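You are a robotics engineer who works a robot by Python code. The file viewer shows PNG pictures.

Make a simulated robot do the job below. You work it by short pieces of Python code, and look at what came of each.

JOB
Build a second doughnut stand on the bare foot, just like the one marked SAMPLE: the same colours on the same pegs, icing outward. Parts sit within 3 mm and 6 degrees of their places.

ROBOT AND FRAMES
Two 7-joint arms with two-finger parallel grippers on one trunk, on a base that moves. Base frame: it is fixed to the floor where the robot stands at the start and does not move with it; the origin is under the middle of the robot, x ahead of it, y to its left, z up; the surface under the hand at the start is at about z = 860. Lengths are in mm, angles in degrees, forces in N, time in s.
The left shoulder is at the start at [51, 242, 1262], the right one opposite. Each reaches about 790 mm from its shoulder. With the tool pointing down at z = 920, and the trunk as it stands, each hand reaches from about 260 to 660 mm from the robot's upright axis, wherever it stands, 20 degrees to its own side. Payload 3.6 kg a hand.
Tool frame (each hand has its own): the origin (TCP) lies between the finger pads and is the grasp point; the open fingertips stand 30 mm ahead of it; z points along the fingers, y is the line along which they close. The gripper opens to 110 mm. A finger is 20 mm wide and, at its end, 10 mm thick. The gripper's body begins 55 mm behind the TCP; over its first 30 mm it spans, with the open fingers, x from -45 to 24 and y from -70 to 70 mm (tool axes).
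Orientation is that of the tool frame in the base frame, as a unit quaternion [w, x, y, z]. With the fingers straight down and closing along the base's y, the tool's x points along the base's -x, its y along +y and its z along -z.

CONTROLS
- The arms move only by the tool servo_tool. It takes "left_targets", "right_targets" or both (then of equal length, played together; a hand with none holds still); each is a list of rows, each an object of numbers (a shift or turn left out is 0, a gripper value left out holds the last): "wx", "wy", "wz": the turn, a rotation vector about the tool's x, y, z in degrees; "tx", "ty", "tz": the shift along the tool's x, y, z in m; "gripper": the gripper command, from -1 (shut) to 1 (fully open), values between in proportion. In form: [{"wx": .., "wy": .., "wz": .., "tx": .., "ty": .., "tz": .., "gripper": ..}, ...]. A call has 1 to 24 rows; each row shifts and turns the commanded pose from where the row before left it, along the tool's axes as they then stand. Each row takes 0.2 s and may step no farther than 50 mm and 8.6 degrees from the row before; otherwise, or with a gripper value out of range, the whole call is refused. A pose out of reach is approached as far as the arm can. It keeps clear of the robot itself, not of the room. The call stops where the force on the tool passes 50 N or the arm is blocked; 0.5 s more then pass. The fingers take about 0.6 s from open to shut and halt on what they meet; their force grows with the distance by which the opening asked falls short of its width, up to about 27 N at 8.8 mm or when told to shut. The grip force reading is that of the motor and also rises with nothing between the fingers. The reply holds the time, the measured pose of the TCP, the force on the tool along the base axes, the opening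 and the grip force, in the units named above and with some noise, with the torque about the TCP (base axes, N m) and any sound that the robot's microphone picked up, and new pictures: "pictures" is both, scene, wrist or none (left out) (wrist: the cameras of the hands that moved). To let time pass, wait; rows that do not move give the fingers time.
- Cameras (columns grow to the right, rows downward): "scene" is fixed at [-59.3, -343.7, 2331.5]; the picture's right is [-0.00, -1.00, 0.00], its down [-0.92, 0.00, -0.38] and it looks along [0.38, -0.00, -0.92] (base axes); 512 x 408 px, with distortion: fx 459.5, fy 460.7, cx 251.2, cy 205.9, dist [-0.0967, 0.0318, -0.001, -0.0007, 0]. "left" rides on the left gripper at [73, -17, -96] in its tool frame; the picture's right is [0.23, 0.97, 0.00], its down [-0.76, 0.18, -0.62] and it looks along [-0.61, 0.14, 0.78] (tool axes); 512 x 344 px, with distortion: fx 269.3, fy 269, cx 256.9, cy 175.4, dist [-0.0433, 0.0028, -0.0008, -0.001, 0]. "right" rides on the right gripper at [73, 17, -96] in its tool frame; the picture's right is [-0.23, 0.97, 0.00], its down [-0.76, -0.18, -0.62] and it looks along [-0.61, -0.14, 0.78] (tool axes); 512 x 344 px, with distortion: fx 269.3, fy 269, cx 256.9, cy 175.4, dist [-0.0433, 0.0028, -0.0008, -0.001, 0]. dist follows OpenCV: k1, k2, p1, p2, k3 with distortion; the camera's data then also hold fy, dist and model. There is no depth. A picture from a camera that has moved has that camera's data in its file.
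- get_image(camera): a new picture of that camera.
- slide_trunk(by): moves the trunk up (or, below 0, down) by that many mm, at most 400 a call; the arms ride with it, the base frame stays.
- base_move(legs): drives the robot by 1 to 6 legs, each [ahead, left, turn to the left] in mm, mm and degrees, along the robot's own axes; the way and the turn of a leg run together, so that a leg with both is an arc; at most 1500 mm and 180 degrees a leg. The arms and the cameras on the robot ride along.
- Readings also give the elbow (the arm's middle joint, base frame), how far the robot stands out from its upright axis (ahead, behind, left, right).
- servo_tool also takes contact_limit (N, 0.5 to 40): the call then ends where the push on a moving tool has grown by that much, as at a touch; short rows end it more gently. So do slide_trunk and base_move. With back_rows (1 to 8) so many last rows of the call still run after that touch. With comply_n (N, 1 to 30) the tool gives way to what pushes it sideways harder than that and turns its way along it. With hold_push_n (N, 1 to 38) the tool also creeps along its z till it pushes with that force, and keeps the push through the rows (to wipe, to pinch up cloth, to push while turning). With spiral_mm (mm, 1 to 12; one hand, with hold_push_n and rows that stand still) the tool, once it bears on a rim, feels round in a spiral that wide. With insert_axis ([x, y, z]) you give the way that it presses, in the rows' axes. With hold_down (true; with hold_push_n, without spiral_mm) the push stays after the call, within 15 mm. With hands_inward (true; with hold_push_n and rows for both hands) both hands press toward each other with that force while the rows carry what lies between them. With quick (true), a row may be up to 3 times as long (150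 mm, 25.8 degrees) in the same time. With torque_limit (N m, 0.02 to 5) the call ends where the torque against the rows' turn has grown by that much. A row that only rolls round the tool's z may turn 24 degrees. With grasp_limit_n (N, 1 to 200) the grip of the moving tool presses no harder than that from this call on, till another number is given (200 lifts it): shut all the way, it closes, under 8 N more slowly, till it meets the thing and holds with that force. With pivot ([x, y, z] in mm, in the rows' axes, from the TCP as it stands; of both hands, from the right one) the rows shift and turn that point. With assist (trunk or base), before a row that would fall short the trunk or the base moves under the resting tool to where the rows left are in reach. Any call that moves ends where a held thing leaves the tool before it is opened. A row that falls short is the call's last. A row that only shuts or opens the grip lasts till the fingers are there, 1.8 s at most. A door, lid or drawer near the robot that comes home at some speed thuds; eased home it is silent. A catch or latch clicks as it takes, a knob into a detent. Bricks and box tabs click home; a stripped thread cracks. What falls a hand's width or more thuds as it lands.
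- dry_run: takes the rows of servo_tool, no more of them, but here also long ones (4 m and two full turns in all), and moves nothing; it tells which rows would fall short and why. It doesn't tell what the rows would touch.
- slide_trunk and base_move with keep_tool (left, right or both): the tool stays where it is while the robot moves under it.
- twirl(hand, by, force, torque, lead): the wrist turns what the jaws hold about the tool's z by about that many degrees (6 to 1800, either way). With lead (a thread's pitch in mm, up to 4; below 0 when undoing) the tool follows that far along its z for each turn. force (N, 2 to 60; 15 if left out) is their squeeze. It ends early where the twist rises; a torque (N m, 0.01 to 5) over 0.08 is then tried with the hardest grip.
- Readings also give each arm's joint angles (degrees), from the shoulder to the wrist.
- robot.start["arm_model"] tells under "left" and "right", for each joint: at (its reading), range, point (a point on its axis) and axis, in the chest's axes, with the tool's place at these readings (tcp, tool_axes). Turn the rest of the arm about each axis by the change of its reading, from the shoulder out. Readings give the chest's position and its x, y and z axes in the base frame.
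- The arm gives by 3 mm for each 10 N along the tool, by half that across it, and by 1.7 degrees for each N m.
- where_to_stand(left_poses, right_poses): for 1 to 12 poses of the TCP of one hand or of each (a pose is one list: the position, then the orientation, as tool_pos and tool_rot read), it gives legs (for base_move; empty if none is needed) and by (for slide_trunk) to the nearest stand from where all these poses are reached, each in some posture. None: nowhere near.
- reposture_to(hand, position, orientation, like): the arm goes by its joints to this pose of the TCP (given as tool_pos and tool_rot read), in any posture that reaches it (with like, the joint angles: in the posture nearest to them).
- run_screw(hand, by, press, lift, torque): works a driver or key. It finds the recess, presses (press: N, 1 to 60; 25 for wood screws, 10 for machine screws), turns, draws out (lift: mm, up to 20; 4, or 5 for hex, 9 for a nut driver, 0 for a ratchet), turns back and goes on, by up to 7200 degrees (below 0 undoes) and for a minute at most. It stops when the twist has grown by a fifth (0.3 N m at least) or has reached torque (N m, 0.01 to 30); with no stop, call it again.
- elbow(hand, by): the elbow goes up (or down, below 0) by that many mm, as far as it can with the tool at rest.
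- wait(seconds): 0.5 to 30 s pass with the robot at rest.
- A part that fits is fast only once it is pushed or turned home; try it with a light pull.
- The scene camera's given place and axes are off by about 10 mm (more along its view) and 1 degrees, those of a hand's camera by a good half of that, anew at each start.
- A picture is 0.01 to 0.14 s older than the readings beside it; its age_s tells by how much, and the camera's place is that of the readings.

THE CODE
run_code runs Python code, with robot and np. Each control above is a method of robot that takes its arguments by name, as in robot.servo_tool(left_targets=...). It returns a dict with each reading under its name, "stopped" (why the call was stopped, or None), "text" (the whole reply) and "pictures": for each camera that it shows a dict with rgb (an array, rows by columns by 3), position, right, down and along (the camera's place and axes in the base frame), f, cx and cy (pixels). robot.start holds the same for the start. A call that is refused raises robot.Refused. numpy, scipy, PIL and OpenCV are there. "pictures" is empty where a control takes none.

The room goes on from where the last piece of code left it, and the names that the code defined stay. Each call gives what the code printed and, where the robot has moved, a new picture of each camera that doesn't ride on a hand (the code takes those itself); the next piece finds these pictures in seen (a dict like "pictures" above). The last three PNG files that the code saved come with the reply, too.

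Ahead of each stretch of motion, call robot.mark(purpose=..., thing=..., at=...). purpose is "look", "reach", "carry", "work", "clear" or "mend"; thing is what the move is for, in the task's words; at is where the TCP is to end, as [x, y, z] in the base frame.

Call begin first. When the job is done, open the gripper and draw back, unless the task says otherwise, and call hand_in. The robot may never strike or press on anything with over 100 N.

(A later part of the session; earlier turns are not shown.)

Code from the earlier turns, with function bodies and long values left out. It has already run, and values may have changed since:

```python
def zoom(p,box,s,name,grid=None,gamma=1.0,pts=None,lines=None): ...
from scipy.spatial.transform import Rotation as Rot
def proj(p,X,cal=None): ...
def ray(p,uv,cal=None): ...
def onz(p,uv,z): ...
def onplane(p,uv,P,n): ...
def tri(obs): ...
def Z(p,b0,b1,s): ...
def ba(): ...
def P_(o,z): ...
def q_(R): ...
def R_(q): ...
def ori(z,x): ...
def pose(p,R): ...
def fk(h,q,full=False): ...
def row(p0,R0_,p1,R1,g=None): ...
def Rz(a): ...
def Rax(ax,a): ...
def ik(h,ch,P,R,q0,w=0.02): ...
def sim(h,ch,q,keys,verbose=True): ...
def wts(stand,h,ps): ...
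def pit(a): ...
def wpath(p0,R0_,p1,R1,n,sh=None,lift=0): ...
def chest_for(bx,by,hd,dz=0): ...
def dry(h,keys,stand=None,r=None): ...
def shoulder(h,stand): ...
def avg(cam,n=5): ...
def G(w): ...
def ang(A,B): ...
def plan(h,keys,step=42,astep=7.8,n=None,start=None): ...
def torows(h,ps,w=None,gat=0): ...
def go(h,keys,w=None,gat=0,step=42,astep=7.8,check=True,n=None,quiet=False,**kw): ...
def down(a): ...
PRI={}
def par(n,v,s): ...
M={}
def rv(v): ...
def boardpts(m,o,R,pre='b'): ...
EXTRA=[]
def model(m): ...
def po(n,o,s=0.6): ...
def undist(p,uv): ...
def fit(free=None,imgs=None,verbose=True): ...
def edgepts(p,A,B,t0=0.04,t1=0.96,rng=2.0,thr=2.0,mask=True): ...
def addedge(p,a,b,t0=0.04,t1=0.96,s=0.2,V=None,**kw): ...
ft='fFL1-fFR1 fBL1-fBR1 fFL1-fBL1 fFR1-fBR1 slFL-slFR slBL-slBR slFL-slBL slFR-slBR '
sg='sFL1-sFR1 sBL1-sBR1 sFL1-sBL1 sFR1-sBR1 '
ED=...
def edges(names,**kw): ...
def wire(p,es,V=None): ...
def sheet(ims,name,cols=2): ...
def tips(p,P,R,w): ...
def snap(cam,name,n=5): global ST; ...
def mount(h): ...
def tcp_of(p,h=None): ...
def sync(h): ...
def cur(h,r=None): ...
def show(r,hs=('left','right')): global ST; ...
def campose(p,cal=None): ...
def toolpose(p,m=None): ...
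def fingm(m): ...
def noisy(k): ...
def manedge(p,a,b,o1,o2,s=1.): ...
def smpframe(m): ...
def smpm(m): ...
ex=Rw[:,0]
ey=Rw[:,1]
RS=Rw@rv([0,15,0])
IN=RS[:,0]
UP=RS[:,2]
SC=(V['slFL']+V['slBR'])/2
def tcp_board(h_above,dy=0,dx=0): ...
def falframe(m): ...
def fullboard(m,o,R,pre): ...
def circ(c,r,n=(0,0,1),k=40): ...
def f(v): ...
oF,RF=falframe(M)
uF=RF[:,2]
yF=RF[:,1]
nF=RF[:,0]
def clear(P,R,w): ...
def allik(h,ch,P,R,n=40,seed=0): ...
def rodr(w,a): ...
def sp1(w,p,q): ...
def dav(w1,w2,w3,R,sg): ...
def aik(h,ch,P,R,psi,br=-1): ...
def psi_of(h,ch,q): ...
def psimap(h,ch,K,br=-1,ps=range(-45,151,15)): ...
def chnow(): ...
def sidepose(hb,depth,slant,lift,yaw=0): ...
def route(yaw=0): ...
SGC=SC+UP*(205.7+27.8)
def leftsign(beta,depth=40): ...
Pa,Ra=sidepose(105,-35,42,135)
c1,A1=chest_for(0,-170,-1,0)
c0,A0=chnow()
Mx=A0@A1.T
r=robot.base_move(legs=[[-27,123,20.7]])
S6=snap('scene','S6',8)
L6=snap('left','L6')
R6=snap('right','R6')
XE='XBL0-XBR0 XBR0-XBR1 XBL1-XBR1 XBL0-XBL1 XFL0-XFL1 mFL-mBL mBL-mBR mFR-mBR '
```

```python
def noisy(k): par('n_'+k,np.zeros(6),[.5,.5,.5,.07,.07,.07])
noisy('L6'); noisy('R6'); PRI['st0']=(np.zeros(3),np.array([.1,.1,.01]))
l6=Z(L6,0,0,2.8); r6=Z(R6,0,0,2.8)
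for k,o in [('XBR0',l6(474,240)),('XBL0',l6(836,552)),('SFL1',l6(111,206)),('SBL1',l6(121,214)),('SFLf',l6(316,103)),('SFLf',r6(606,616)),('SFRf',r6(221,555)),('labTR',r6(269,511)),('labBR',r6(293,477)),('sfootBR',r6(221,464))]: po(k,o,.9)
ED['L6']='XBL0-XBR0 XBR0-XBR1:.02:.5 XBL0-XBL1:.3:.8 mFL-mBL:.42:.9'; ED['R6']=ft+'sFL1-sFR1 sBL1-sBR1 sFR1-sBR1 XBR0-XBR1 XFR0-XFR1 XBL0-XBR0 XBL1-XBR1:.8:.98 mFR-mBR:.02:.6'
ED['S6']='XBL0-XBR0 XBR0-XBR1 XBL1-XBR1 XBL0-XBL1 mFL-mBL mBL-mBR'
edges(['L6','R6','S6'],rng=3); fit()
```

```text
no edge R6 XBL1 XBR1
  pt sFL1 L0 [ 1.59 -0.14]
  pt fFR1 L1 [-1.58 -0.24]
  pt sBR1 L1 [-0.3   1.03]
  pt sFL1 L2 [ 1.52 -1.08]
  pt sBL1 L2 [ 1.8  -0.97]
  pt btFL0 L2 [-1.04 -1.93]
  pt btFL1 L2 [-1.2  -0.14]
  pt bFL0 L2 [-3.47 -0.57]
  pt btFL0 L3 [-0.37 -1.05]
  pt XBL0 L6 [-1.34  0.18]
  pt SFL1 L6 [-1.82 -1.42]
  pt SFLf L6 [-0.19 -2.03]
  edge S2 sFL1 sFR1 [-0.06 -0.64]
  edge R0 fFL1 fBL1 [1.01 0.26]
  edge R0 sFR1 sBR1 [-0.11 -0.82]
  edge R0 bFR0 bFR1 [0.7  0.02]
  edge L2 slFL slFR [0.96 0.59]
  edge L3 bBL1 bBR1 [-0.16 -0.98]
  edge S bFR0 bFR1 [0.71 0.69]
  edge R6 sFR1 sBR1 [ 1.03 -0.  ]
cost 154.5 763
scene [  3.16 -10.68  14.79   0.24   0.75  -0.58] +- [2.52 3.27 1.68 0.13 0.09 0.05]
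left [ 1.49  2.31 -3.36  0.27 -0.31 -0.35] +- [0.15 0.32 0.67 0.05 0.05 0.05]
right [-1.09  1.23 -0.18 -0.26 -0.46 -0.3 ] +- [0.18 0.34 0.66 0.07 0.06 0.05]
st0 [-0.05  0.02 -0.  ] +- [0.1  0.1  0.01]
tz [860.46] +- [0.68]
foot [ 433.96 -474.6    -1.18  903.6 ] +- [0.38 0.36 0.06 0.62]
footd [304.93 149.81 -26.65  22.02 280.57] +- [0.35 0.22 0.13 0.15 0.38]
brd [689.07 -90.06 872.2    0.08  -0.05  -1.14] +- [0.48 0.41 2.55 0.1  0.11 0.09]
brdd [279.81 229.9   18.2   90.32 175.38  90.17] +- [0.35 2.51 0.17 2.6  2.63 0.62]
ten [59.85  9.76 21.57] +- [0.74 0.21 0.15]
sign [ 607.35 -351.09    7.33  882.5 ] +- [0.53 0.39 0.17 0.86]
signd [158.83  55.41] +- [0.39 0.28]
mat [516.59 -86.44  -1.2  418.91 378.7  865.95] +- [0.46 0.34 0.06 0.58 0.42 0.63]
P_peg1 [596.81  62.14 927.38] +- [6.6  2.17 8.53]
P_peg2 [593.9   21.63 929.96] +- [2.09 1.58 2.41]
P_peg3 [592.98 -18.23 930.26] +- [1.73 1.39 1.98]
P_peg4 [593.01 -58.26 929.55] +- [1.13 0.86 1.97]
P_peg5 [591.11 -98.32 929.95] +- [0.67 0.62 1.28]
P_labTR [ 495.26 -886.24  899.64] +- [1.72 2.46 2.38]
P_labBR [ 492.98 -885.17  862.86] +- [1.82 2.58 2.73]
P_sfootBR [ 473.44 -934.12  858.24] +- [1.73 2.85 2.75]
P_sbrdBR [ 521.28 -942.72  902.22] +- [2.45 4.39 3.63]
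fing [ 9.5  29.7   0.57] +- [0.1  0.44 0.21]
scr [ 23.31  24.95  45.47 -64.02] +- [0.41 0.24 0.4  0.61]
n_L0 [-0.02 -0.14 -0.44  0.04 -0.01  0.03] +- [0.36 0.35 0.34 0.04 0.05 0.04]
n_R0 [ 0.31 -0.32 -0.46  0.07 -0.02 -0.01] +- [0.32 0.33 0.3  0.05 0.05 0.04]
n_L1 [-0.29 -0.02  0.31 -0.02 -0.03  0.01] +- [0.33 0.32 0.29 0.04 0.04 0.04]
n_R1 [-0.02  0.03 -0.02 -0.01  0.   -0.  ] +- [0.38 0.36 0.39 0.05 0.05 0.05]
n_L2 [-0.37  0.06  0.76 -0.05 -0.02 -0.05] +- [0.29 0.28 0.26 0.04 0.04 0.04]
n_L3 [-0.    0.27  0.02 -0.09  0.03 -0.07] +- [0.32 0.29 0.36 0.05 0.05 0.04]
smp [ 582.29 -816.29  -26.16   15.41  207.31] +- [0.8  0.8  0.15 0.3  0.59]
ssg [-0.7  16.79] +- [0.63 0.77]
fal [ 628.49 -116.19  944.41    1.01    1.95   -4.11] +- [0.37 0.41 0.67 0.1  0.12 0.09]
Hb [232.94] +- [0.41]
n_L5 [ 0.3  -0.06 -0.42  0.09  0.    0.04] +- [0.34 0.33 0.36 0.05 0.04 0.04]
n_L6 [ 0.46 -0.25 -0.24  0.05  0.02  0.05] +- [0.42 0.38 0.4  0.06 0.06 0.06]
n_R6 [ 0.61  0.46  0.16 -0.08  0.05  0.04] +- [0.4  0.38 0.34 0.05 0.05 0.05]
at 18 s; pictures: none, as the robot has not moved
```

```python
oF,RF=falframe(M); uF=RF[:,2]; yF=RF[:,1]; nF=RF[:,0]
for args,w in (((106,-42,26,14),68),((106,-20,21,10),68),((106,15,17,8),68),((106,46,14,7),68),((106,46,13,7),46),((106,46,10,18),34),((106,46,7.5,26),18)):
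    P,R=sidepose(*args); print(args,P,clear(P,R,w))
print(dry('left',route(0)[1:]))
r=go('left',[sidepose(106,-48,31,50),sidepose(106,-42,26,14)],step=30)
L7=snap('left','L7',3); zoom(L7,None,2.8,'l.png',20,0.7,lines=wire(L7,'XBL0-XBR0 XBL0-XBL1 XFL0-XFL1'))
print(clear(*cur('left'),68))
```

```text
(106, -42, 26, 14) [533.47  73.46 944.04] wrist [ 526.  244. 1028.] bowl 22 body z 913 lowtip gap 20.7 z 890 uptip gap 22.4 edge gap 31.7
(106, -20, 21, 10) [532.86  51.51 939.8 ] wrist [ 529.  229. 1009.] bowl 17 body z 903 lowtip gap 23.5 z 887 uptip gap 22.0 edge gap 23.4
(106, 15, 17, 8) [530.83  16.61 937.29] wrist [530. 198. 994.] bowl 16 body z 895 lowtip gap 24.3 z 885 uptip gap 22.7 edge gap 13.4
(106, 46, 14, 7) [528.84 -14.31 935.81] wrist [531. 170. 983.] bowl 15 body z 890 lowtip gap 24.2 z 885 uptip gap 23.7 edge gap 7.3
(106, 46, 13, 7) [528.84 -14.31 935.81] wrist [532. 170. 980.] bowl 12 body z 889 lowtip gap 13.2 z 895 uptip gap 13.7 edge gap -2.9
(106, 46, 10, 18) [526.17 -14.29 946.48] wrist [532. 172. 982.] bowl 12 body z 897 lowtip gap -5.0 z 913 uptip gap 20.5 edge gap -17.6
(106, 46, 7.5, 26) [524.23 -14.28 954.24] wrist [532. 174. 981.] bowl 12 body z 902 lowtip gap -22.2 z 929 uptip gap 22.0 edge gap -31.7
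every row is in reach
stopped: None t 19.9
left [532.67  74.1  942.46] [533.0, 73.0, 940.4] F [-0.4, 0.0, -0.7] T [0.0, 0.01, 0.01] w 68.2 0.0 q [51.1, 43.2, -53.7, 58.4, 154.0, -87.7, 3.1] el [249.6, 261.4, 1103.4]
  !! ["left joints allow a turn about the tool's z of: [220.0, -170.0]"]
  rows 5 miss [-0.8   0.64 -1.58] 0.16 []
wrist [ 525.  244. 1026.] bowl 21 body z 912 lowtip gap 22.1 z 889 uptip gap 21.0 edge gap 33.3
at 20 s; pictures: scene, l.png
```

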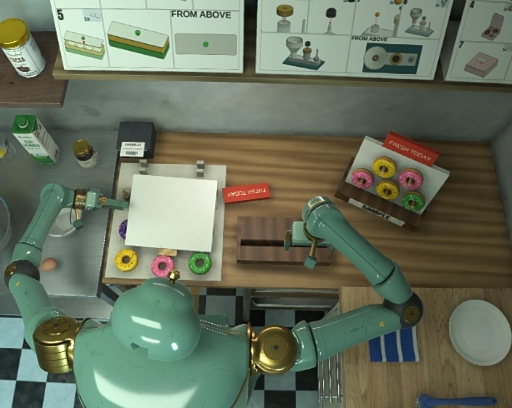

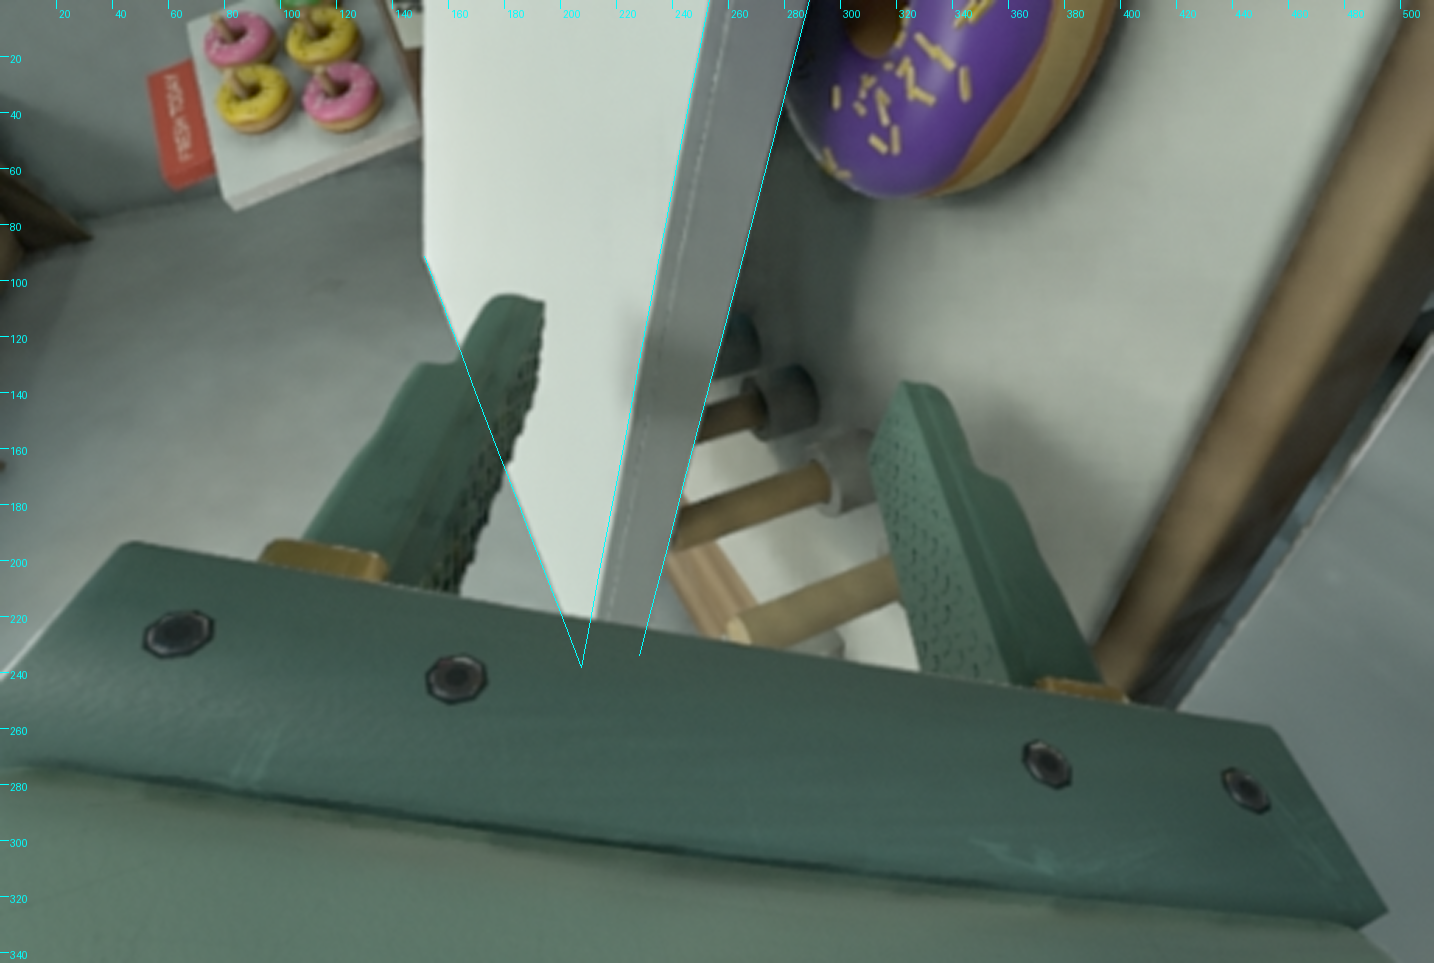

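```python
r=go('left',[sidepose(106,-20,21,10),sidepose(106,15,17,8),sidepose(106,46,14,7)],step=16,contact_limit=6)
L8=snap('left','L8',3); zoom(L8,None,2.8,'l.png',20,0.7,lines=wire(L8,'XBL0-XBR0 XBR0-XBR1'))
print(clear(*cur('left'),68))
S8=snap('scene','S8',3); zoom(S8,(20,145,245,295),6,'s.png',10,1.2)
```

```text
stopped: None t 23.9
left [527.02 -15.34 937.44] [527.7, -15.6, 936.7] F [0.0, -0.1, -1.0] T [0.0, -0.02, -0.01] w 68.2 0.1 q [42.5, 28.8, -36.2, 56.4, 147.4, -93.0, 6.5] el [248.4, 202.7, 1050.9]
  !! ["left joints allow a turn about the tool's z of: [200.0, -170.0]"]
  rows 7 miss [-1.82 -1.03  1.63] 0.3 []
wrist [528. 169. 985.] bowl 16 body z 892 lowtip gap 22.3 z 886 uptip gap 25.7 edge gap 5.0
at 24 s; pictures: scene, l.png, s.png
```

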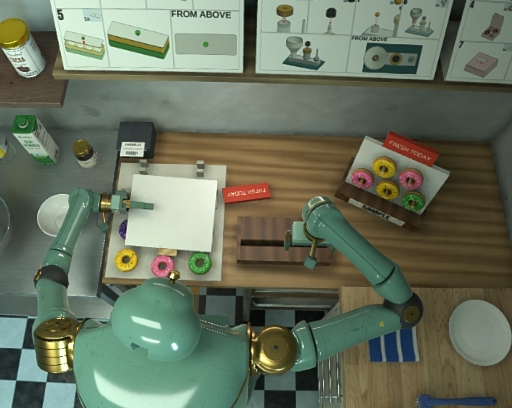

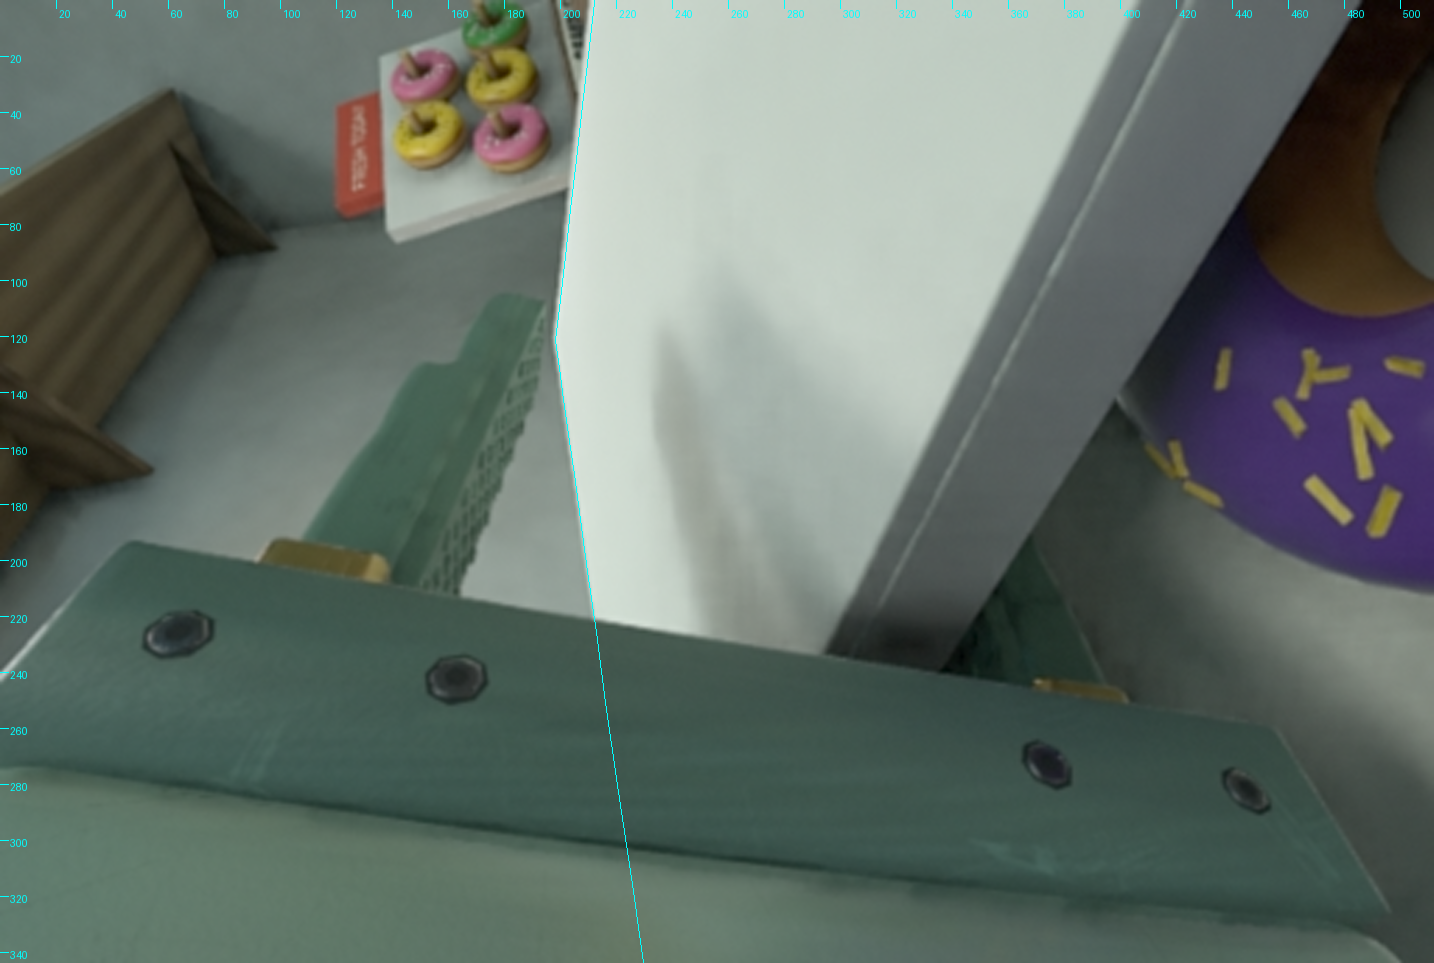

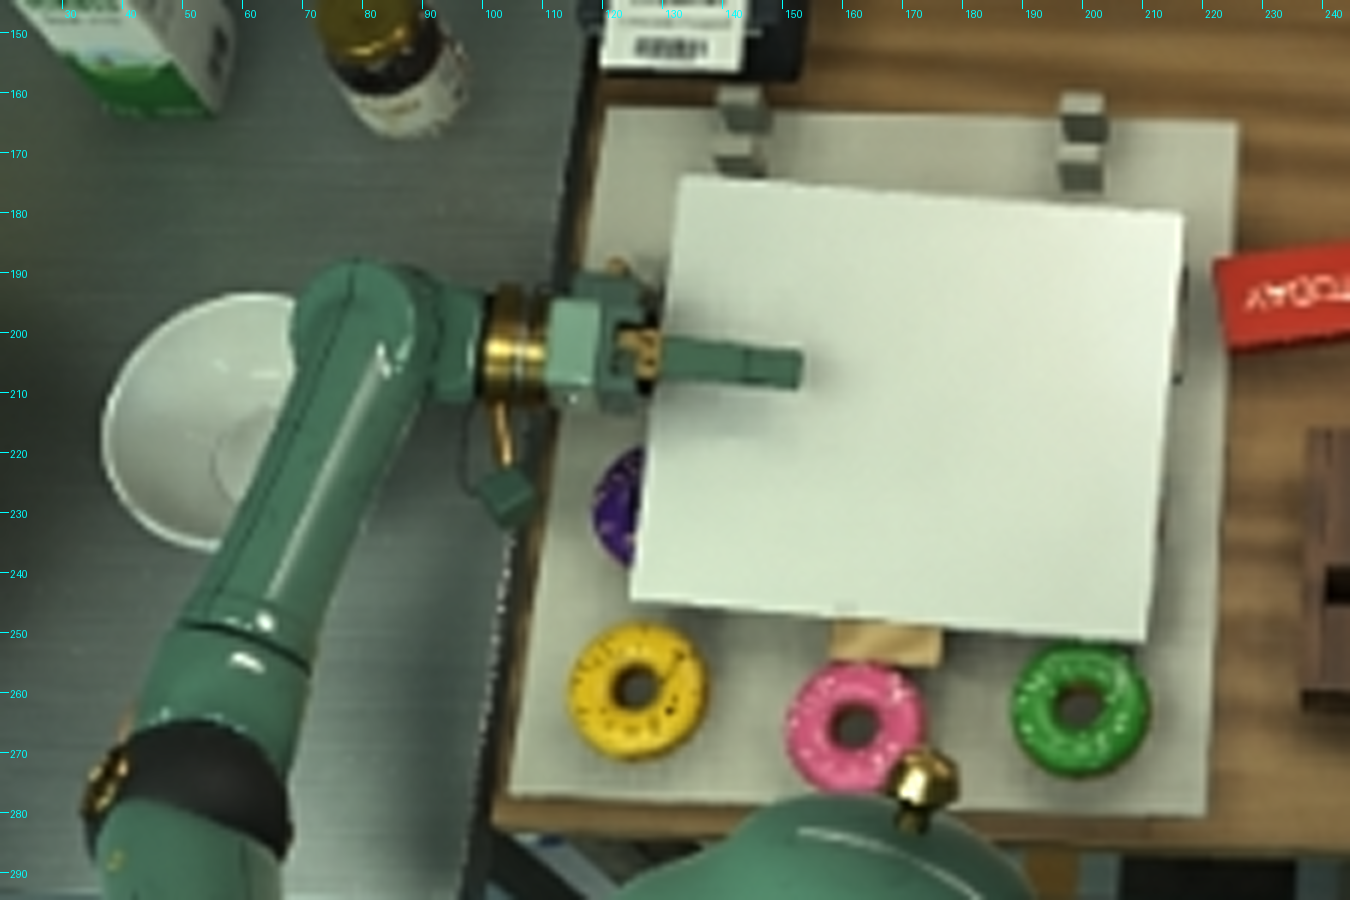

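```python
seq=[((106,47,13.5,7),56),((106,47,13,8),46),((106,47,11.5,13),40),((106,48,10,18),34),((106,48,9,22),30),((106,48,8,25.5),26),((106,48,7.5,26.5),21)]
p,R=cur('left'); rows=[]
for a,w in seq:
    P,Q=sidepose(*a); rows.append(row(p,R,P,Q,G(w))); p,R=P,Q
rows+=[{},{'gripper':-1}]
print(robot.dry_run(left_targets=rows)['text'])
r=robot.servo_tool(left_targets=rows,grasp_limit_n=200); show(r,('left',))
L9=snap('left','L9',3); zoom(L9,None,2.8,'l.png',20,0.9)
S9=snap('scene','S9',3); zoom(S9,(20,145,245,295),6,'s.png',10,1.2)
```

```text
every row is in reach
stopped: None t 26.1
left [526.17 -15.59 954.89] [525.8, -16.0, 954.3] F [-1.2, -0.8, -2.1] T [-0.19, 0.22, 0.05] w 17.8 27.0 q [41.7, 24.3, -26.9, 52.4, 150.3, -104.3, 11.2] el [253.4, 182.4, 1046.9]
  !! ["left joints allow a turn about the tool's z of: [220.0, -170.0]"]
at 26 s; pictures: scene, l.png, s.png
```

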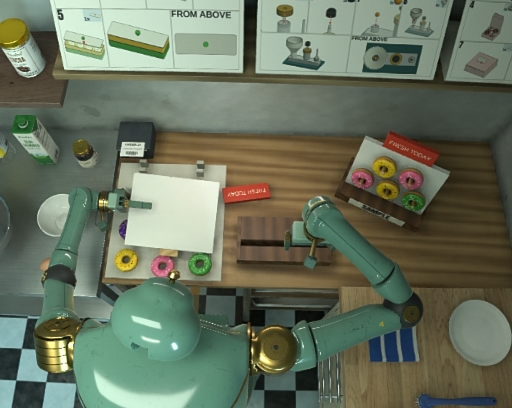

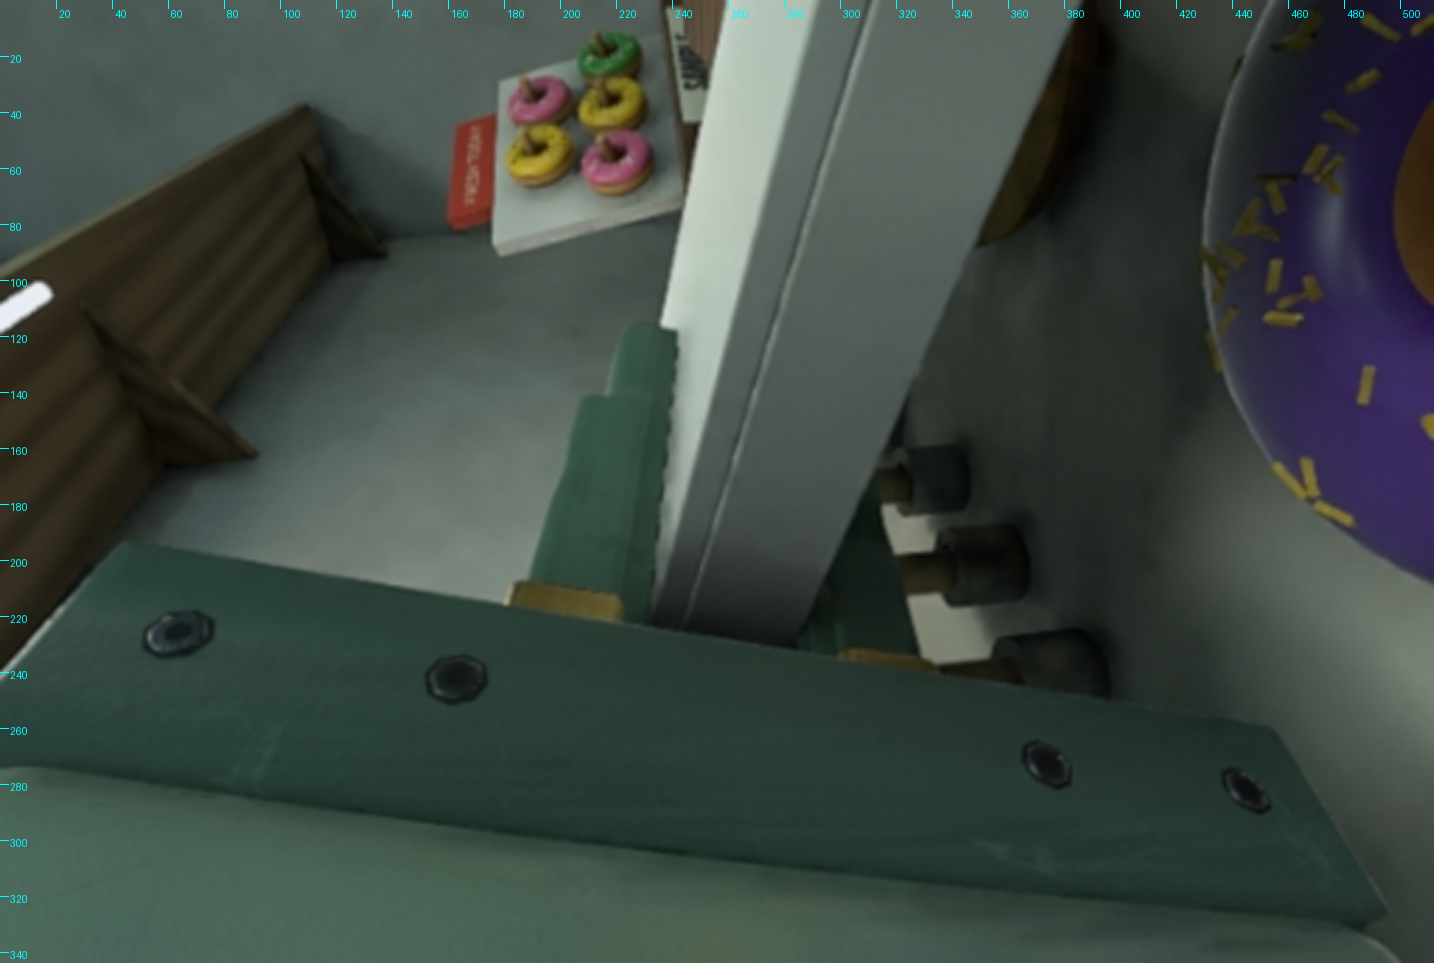

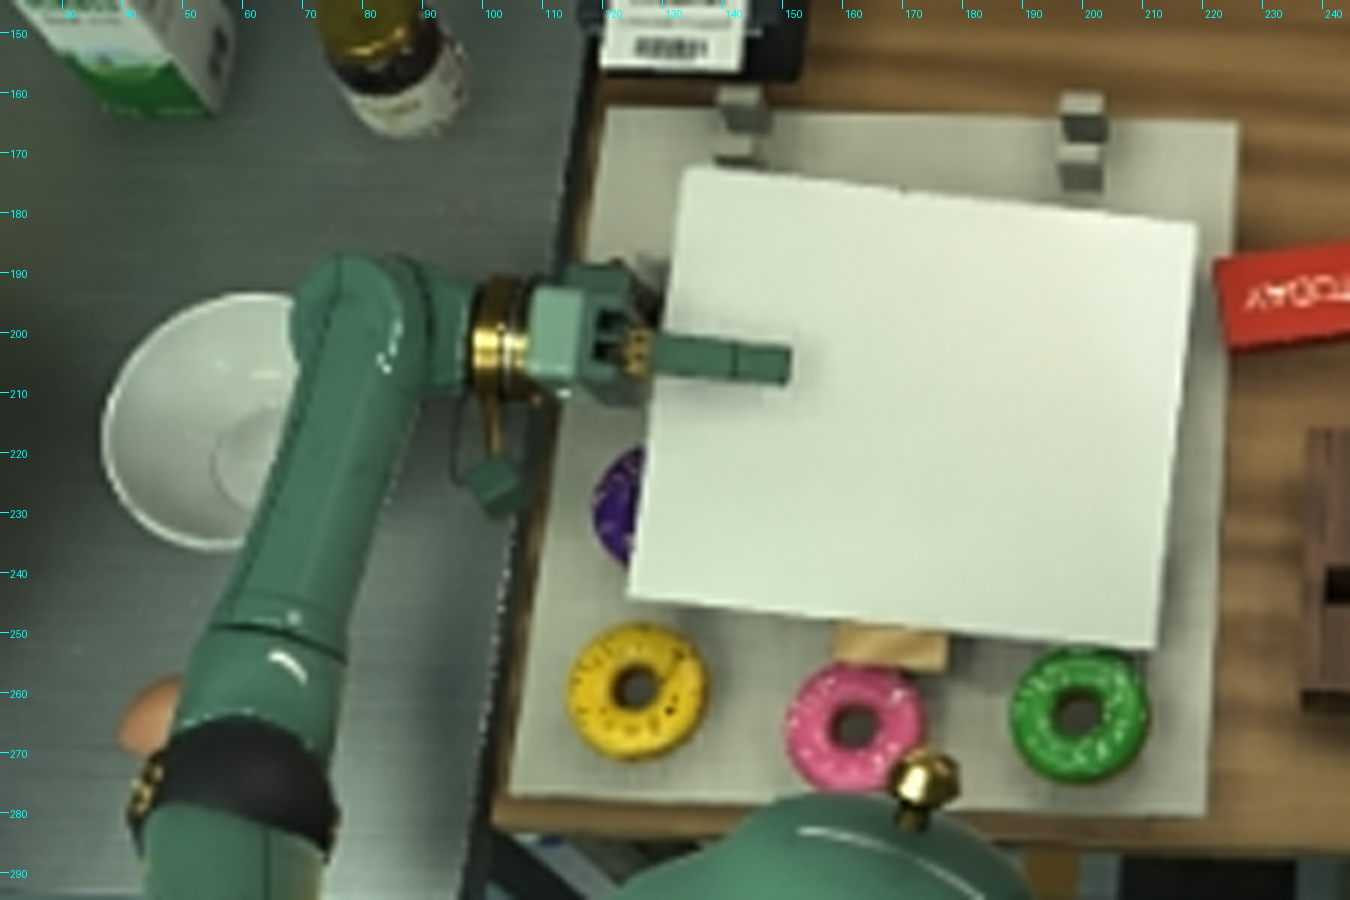

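```python
Rfin=ori(-ey,UP)
def rolled(a,sl=0): return Rax(ex,sl)@Rax(ey,-a)@Rfin
p,R=cur('left'); print(rolled(119,3),R)
robot.mark(purpose='mend',thing='board of the doughnut stand, into the slot of the foot',at=(SC+UP*80+ey*94).round().tolist())
r=go('left',[(p+[0,0,42],sidepose(106,46,4,0)[1]),([518,-50,1045],rolled(90,2)),([505,-120,1066],rolled(50,0)),([490,-200,1066],rolled(10,0))],step=20,astep=6)
L10=snap('left','L10',3); zoom(L10,None,2.8,'l.png',20,0.9)
S10=snap('scene','S10',6); zoom(S10,(95,145,345,295),5.6,'s.png',10,1.0)
R10=snap('right','R10',4); zoom(R10,None,2.8,'r.png',20,0.9)
```

```text
[[-0.97  0.24 -0.02]
 [ 0.03  0.05 -1.  ]
 [-0.24 -0.97 -0.05]] [[-0.97  0.24 -0.05]
 [ 0.08  0.12 -0.99]
 [-0.23 -0.96 -0.13]]
stopped: None t 31.0
left [ 489.45 -201.67 1063.98] [489.5, -202.6, 1063.9] F [0.4, -0.5, -5.9] T [0.65, -0.01, 0.02] w 17.7 27.9 q [47.1, 24.3, -51.7, 84.8, 143.3, -55.6, 119.2] el [271.0, 172.7, 1053.6]
  !! ["left joints allow a turn about the tool's z of: [320.0, -70.0]"]
  rows 22 miss [-0.55 -1.67 -2.02] 1.21 []
at 31 s; pictures: scene, l.png, s.png, r.png
```

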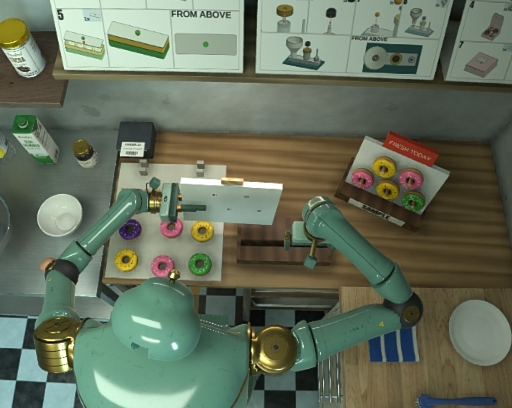

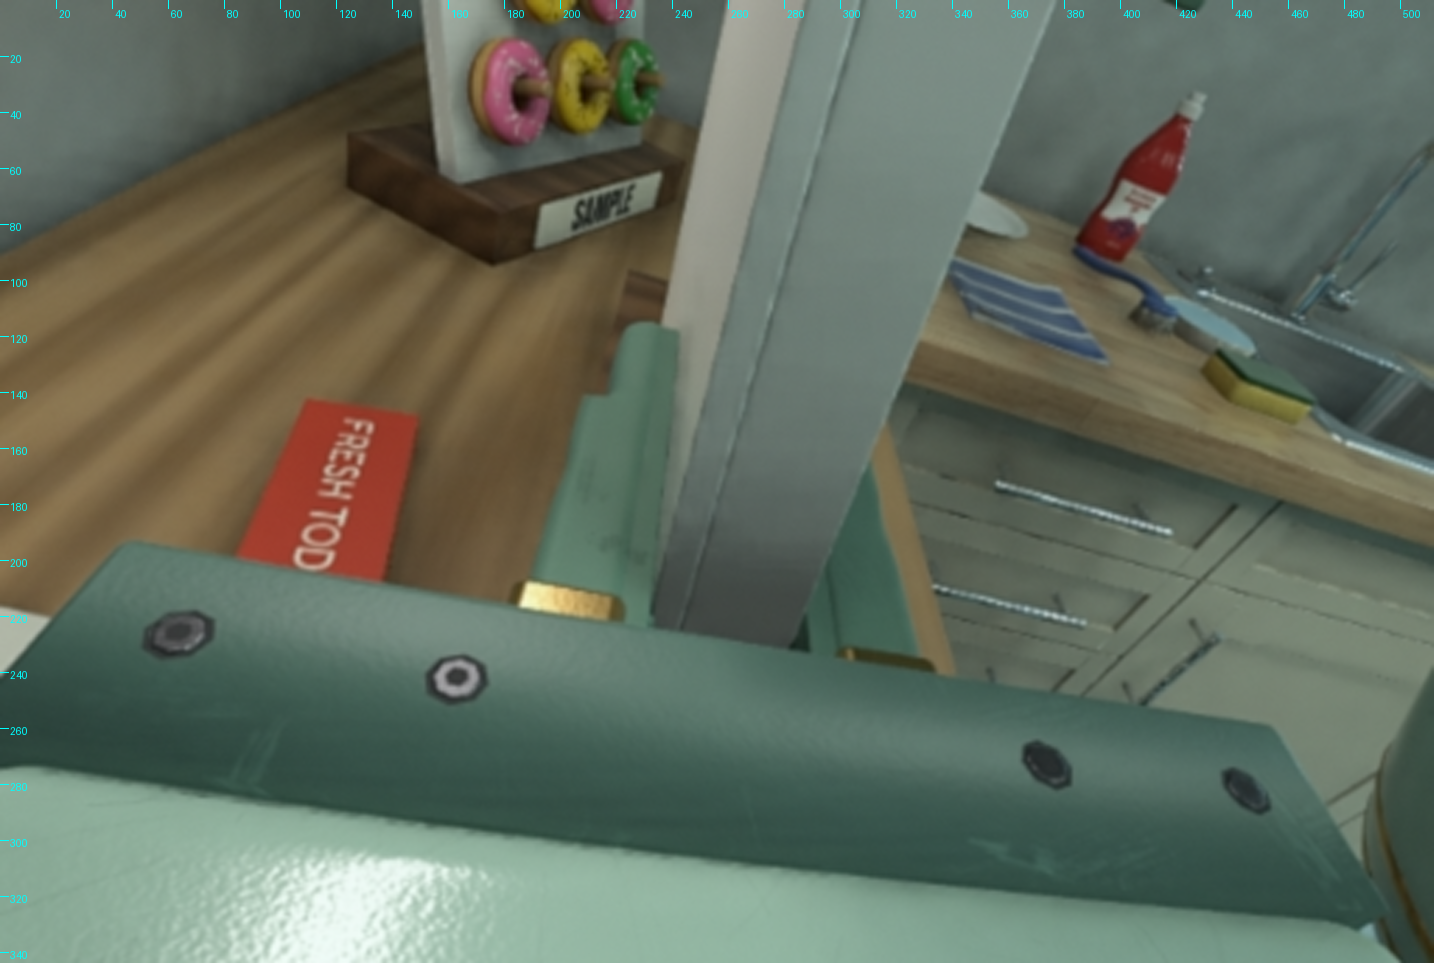

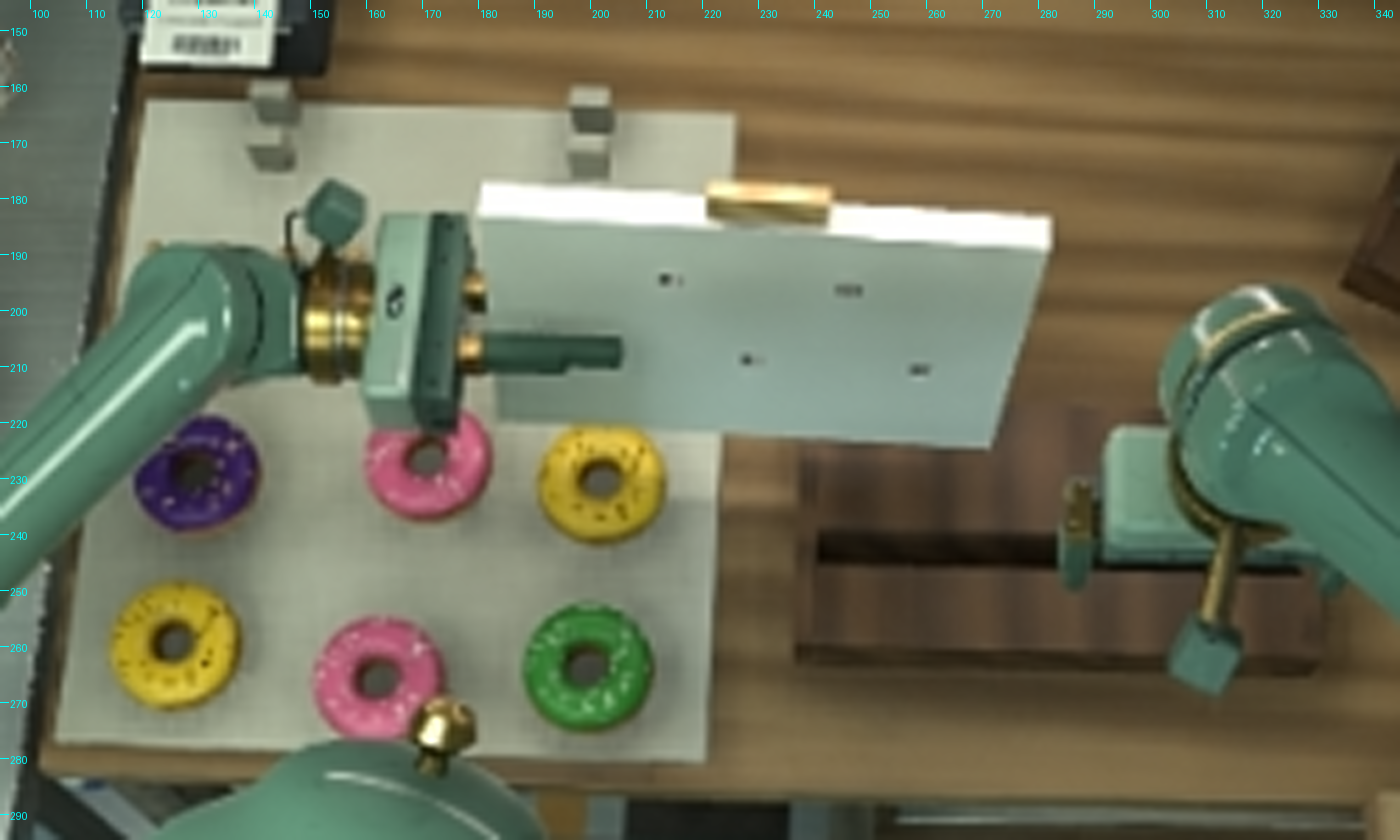

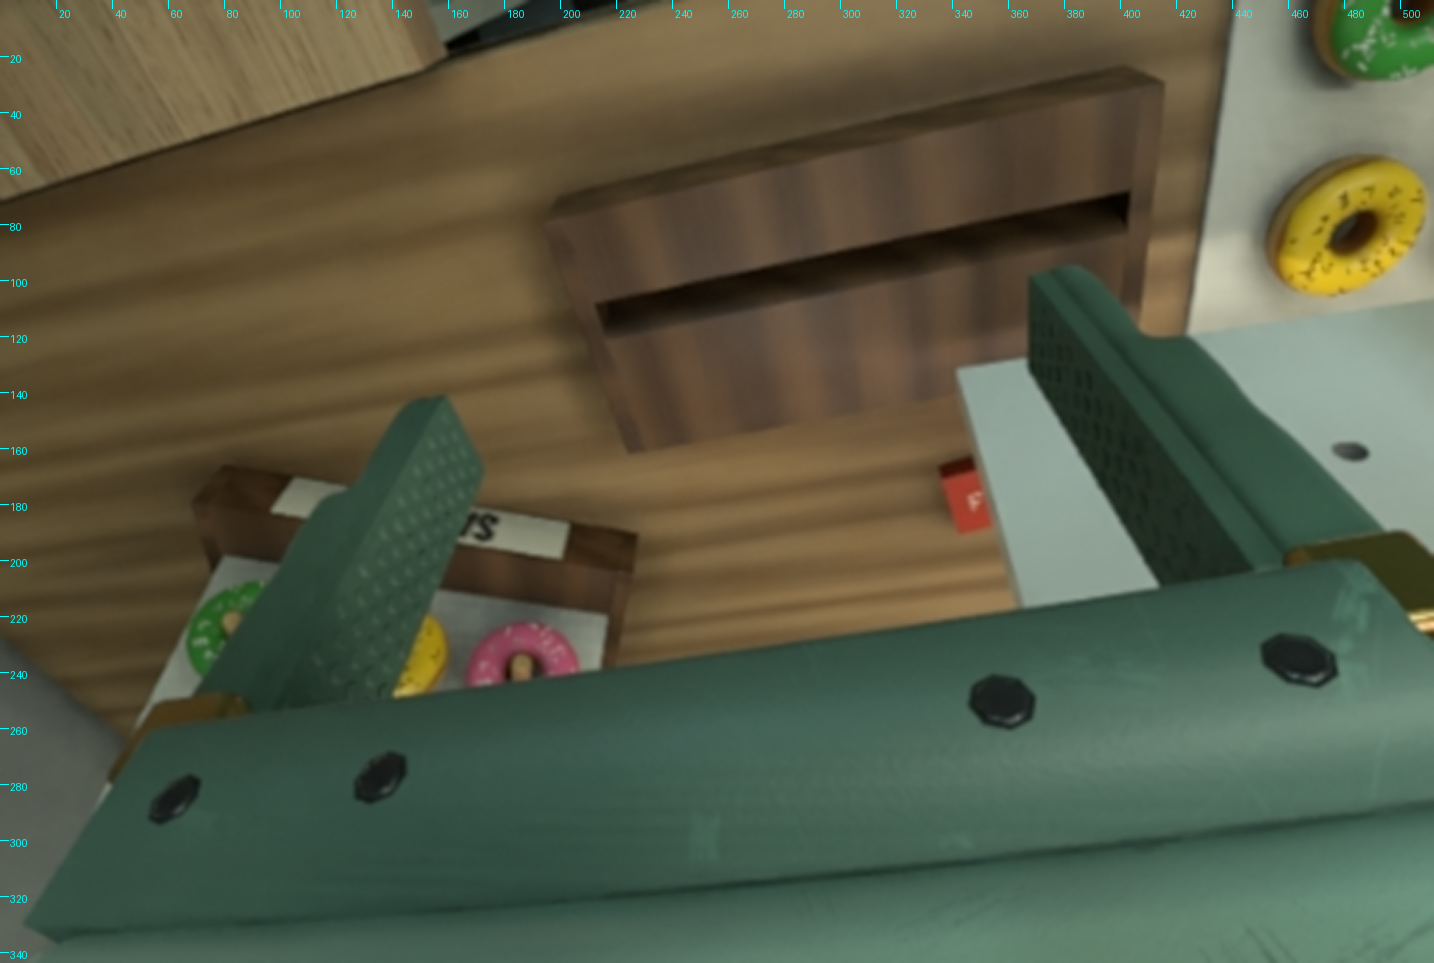

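```python
def heldframe(m): return m['held'][:3], rv(m['held'][3:])@RS
def setheld(o,R,s=(10,10,10,3,3,3)):
    par('held',np.r_[o,np.degrees(Rot.from_matrix(R@RS.T).as_rotvec())],s)
EXTRA.append(lambda m: fullboard(m,*heldframe(m),'H') if 'held' in m else {})
P,R=toolpose(L10)
Rrel=Rfin.T@RS; orel=Rfin.T@(-UP*108-ey*94-IN*9)
setheld(P+R@orel,R@Rrel)
s10=Z(S10,95,145,5.6); r10=Z(R10,0,0,2.8)
for k,o in [('HBL1',s10(482,183)),('HFL1',s10(479,216)),('HBR1',s10(1051,217)),('HFR1',s10(1050,250)),('HFR0',s10(990,448)),('Hh1',s10(671,281)),('Hh2',s10(849,290)),('Hh4',s10(752,360)),('Hh5',s10(920,370)),('HFR0',r10(957,369)),('Hh4',r10(1350,451))]: po(k,o,.7)
fit(['held'],['S10','R10'],False)
ED['S10']='HBL1-HBR1 HFR0-HFR1 HFL0-HFR0:.5:.98'; ED['R10']='HFR0-HFR1:.02:.45 HFL0-HFR0'
edges(['S10','R10']); fit(['held'],['S10','R10'])
oh,Rh=heldframe(M); print('TCP in board',Rh.T@(P-oh),'rel rot',np.degrees(Rot.from_matrix(Rrel.T@R.T@Rh).as_rotvec()))
V=model(M); SC=(V['slFL']+V['slBR'])/2; print(SC,M['foot'])
```

```text
cost 4.8 39
held [ 470.85 -294.13  952.91    3.71  -10.41   -0.63] +- [0.54 0.35 0.87 0.2  0.12 0.15]
TCP in board [  7.73 100.34 105.37] rel rot [ 2.85  0.02 -0.23]
[ 418.32 -474.27  903.6 ] [ 433.96 -474.6    -1.18  903.6 ]
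at 31 s; pictures: none, as the robot has not moved
```

```python
YAW=-1.18; Rw=Rz(YAW); ex=Rw[:,0]; ey=Rw[:,1]; RS=Rw@rv([0,15,0]); IN=RS[:,0]; UP=RS[:,2]
def moved(h,o0,R0_,o1,R1):
    """tool pose that takes a held frame (o0,R0) to (o1,R1)"""
    p,R=cur(h); D=R1@R0_.T; return o1+D@(p-o0),D@R
def btarget(hh,dy=0,dx=0): return SC+UP*hh+ey*dy+IN*(dx-9.1)
k1=moved('left',oh,Rh,btarget(35,40),RS); k2=moved('left',oh,Rh,btarget(13),RS)
p0,Q0=cur('left')
r=go('left',[k1,k2],step=22,astep=5)
L11=snap('left','L11',3); S11=snap('scene','S11',8); R11=snap('right','R11',5)
p1,Q1=cur('left'); D=Q1@Q0.T; setheld(p1+D@(oh-p0),D@Rh); print(M['held'])
HE='HFL0-HFR0 HFL0-HFL1 HFR0-HFR1 HBL1-HBR1 slFL-slFR slFL-slBL slFR-slBR'
zoom(S11,(220,165,355,280),9,'s.png',10,0.9,lines=wire(S11,HE)); zoom(R11,(180,10,512,250),4.3,'r.png',20,0.7); zoom(L11,None,2.8,'l.png',20,0.9)
```

```text
stopped: None t 34.4
left [ 450.26 -374.57 1018.34] [450.0, -375.4, 1017.8] F [-0.1, 0.4, -5.8] T [0.56, -0.03, -0.03] w 18.1 26.6 q [43.8, -1.1, -57.3, 67.0, 136.1, -44.0, 114.2] el [263.9, 34.3, 1025.8]
  !! ["left joints allow a turn about the tool's z of: [160.0, -70.0]"]
  rows 10 miss [ 0.57 -0.01  0.05] 0.28 []
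[ 413.   -474.4   918.96   -0.2     0.08   -0.18]
at 34 s; pictures: scene, s.png, r.png, l.png
```

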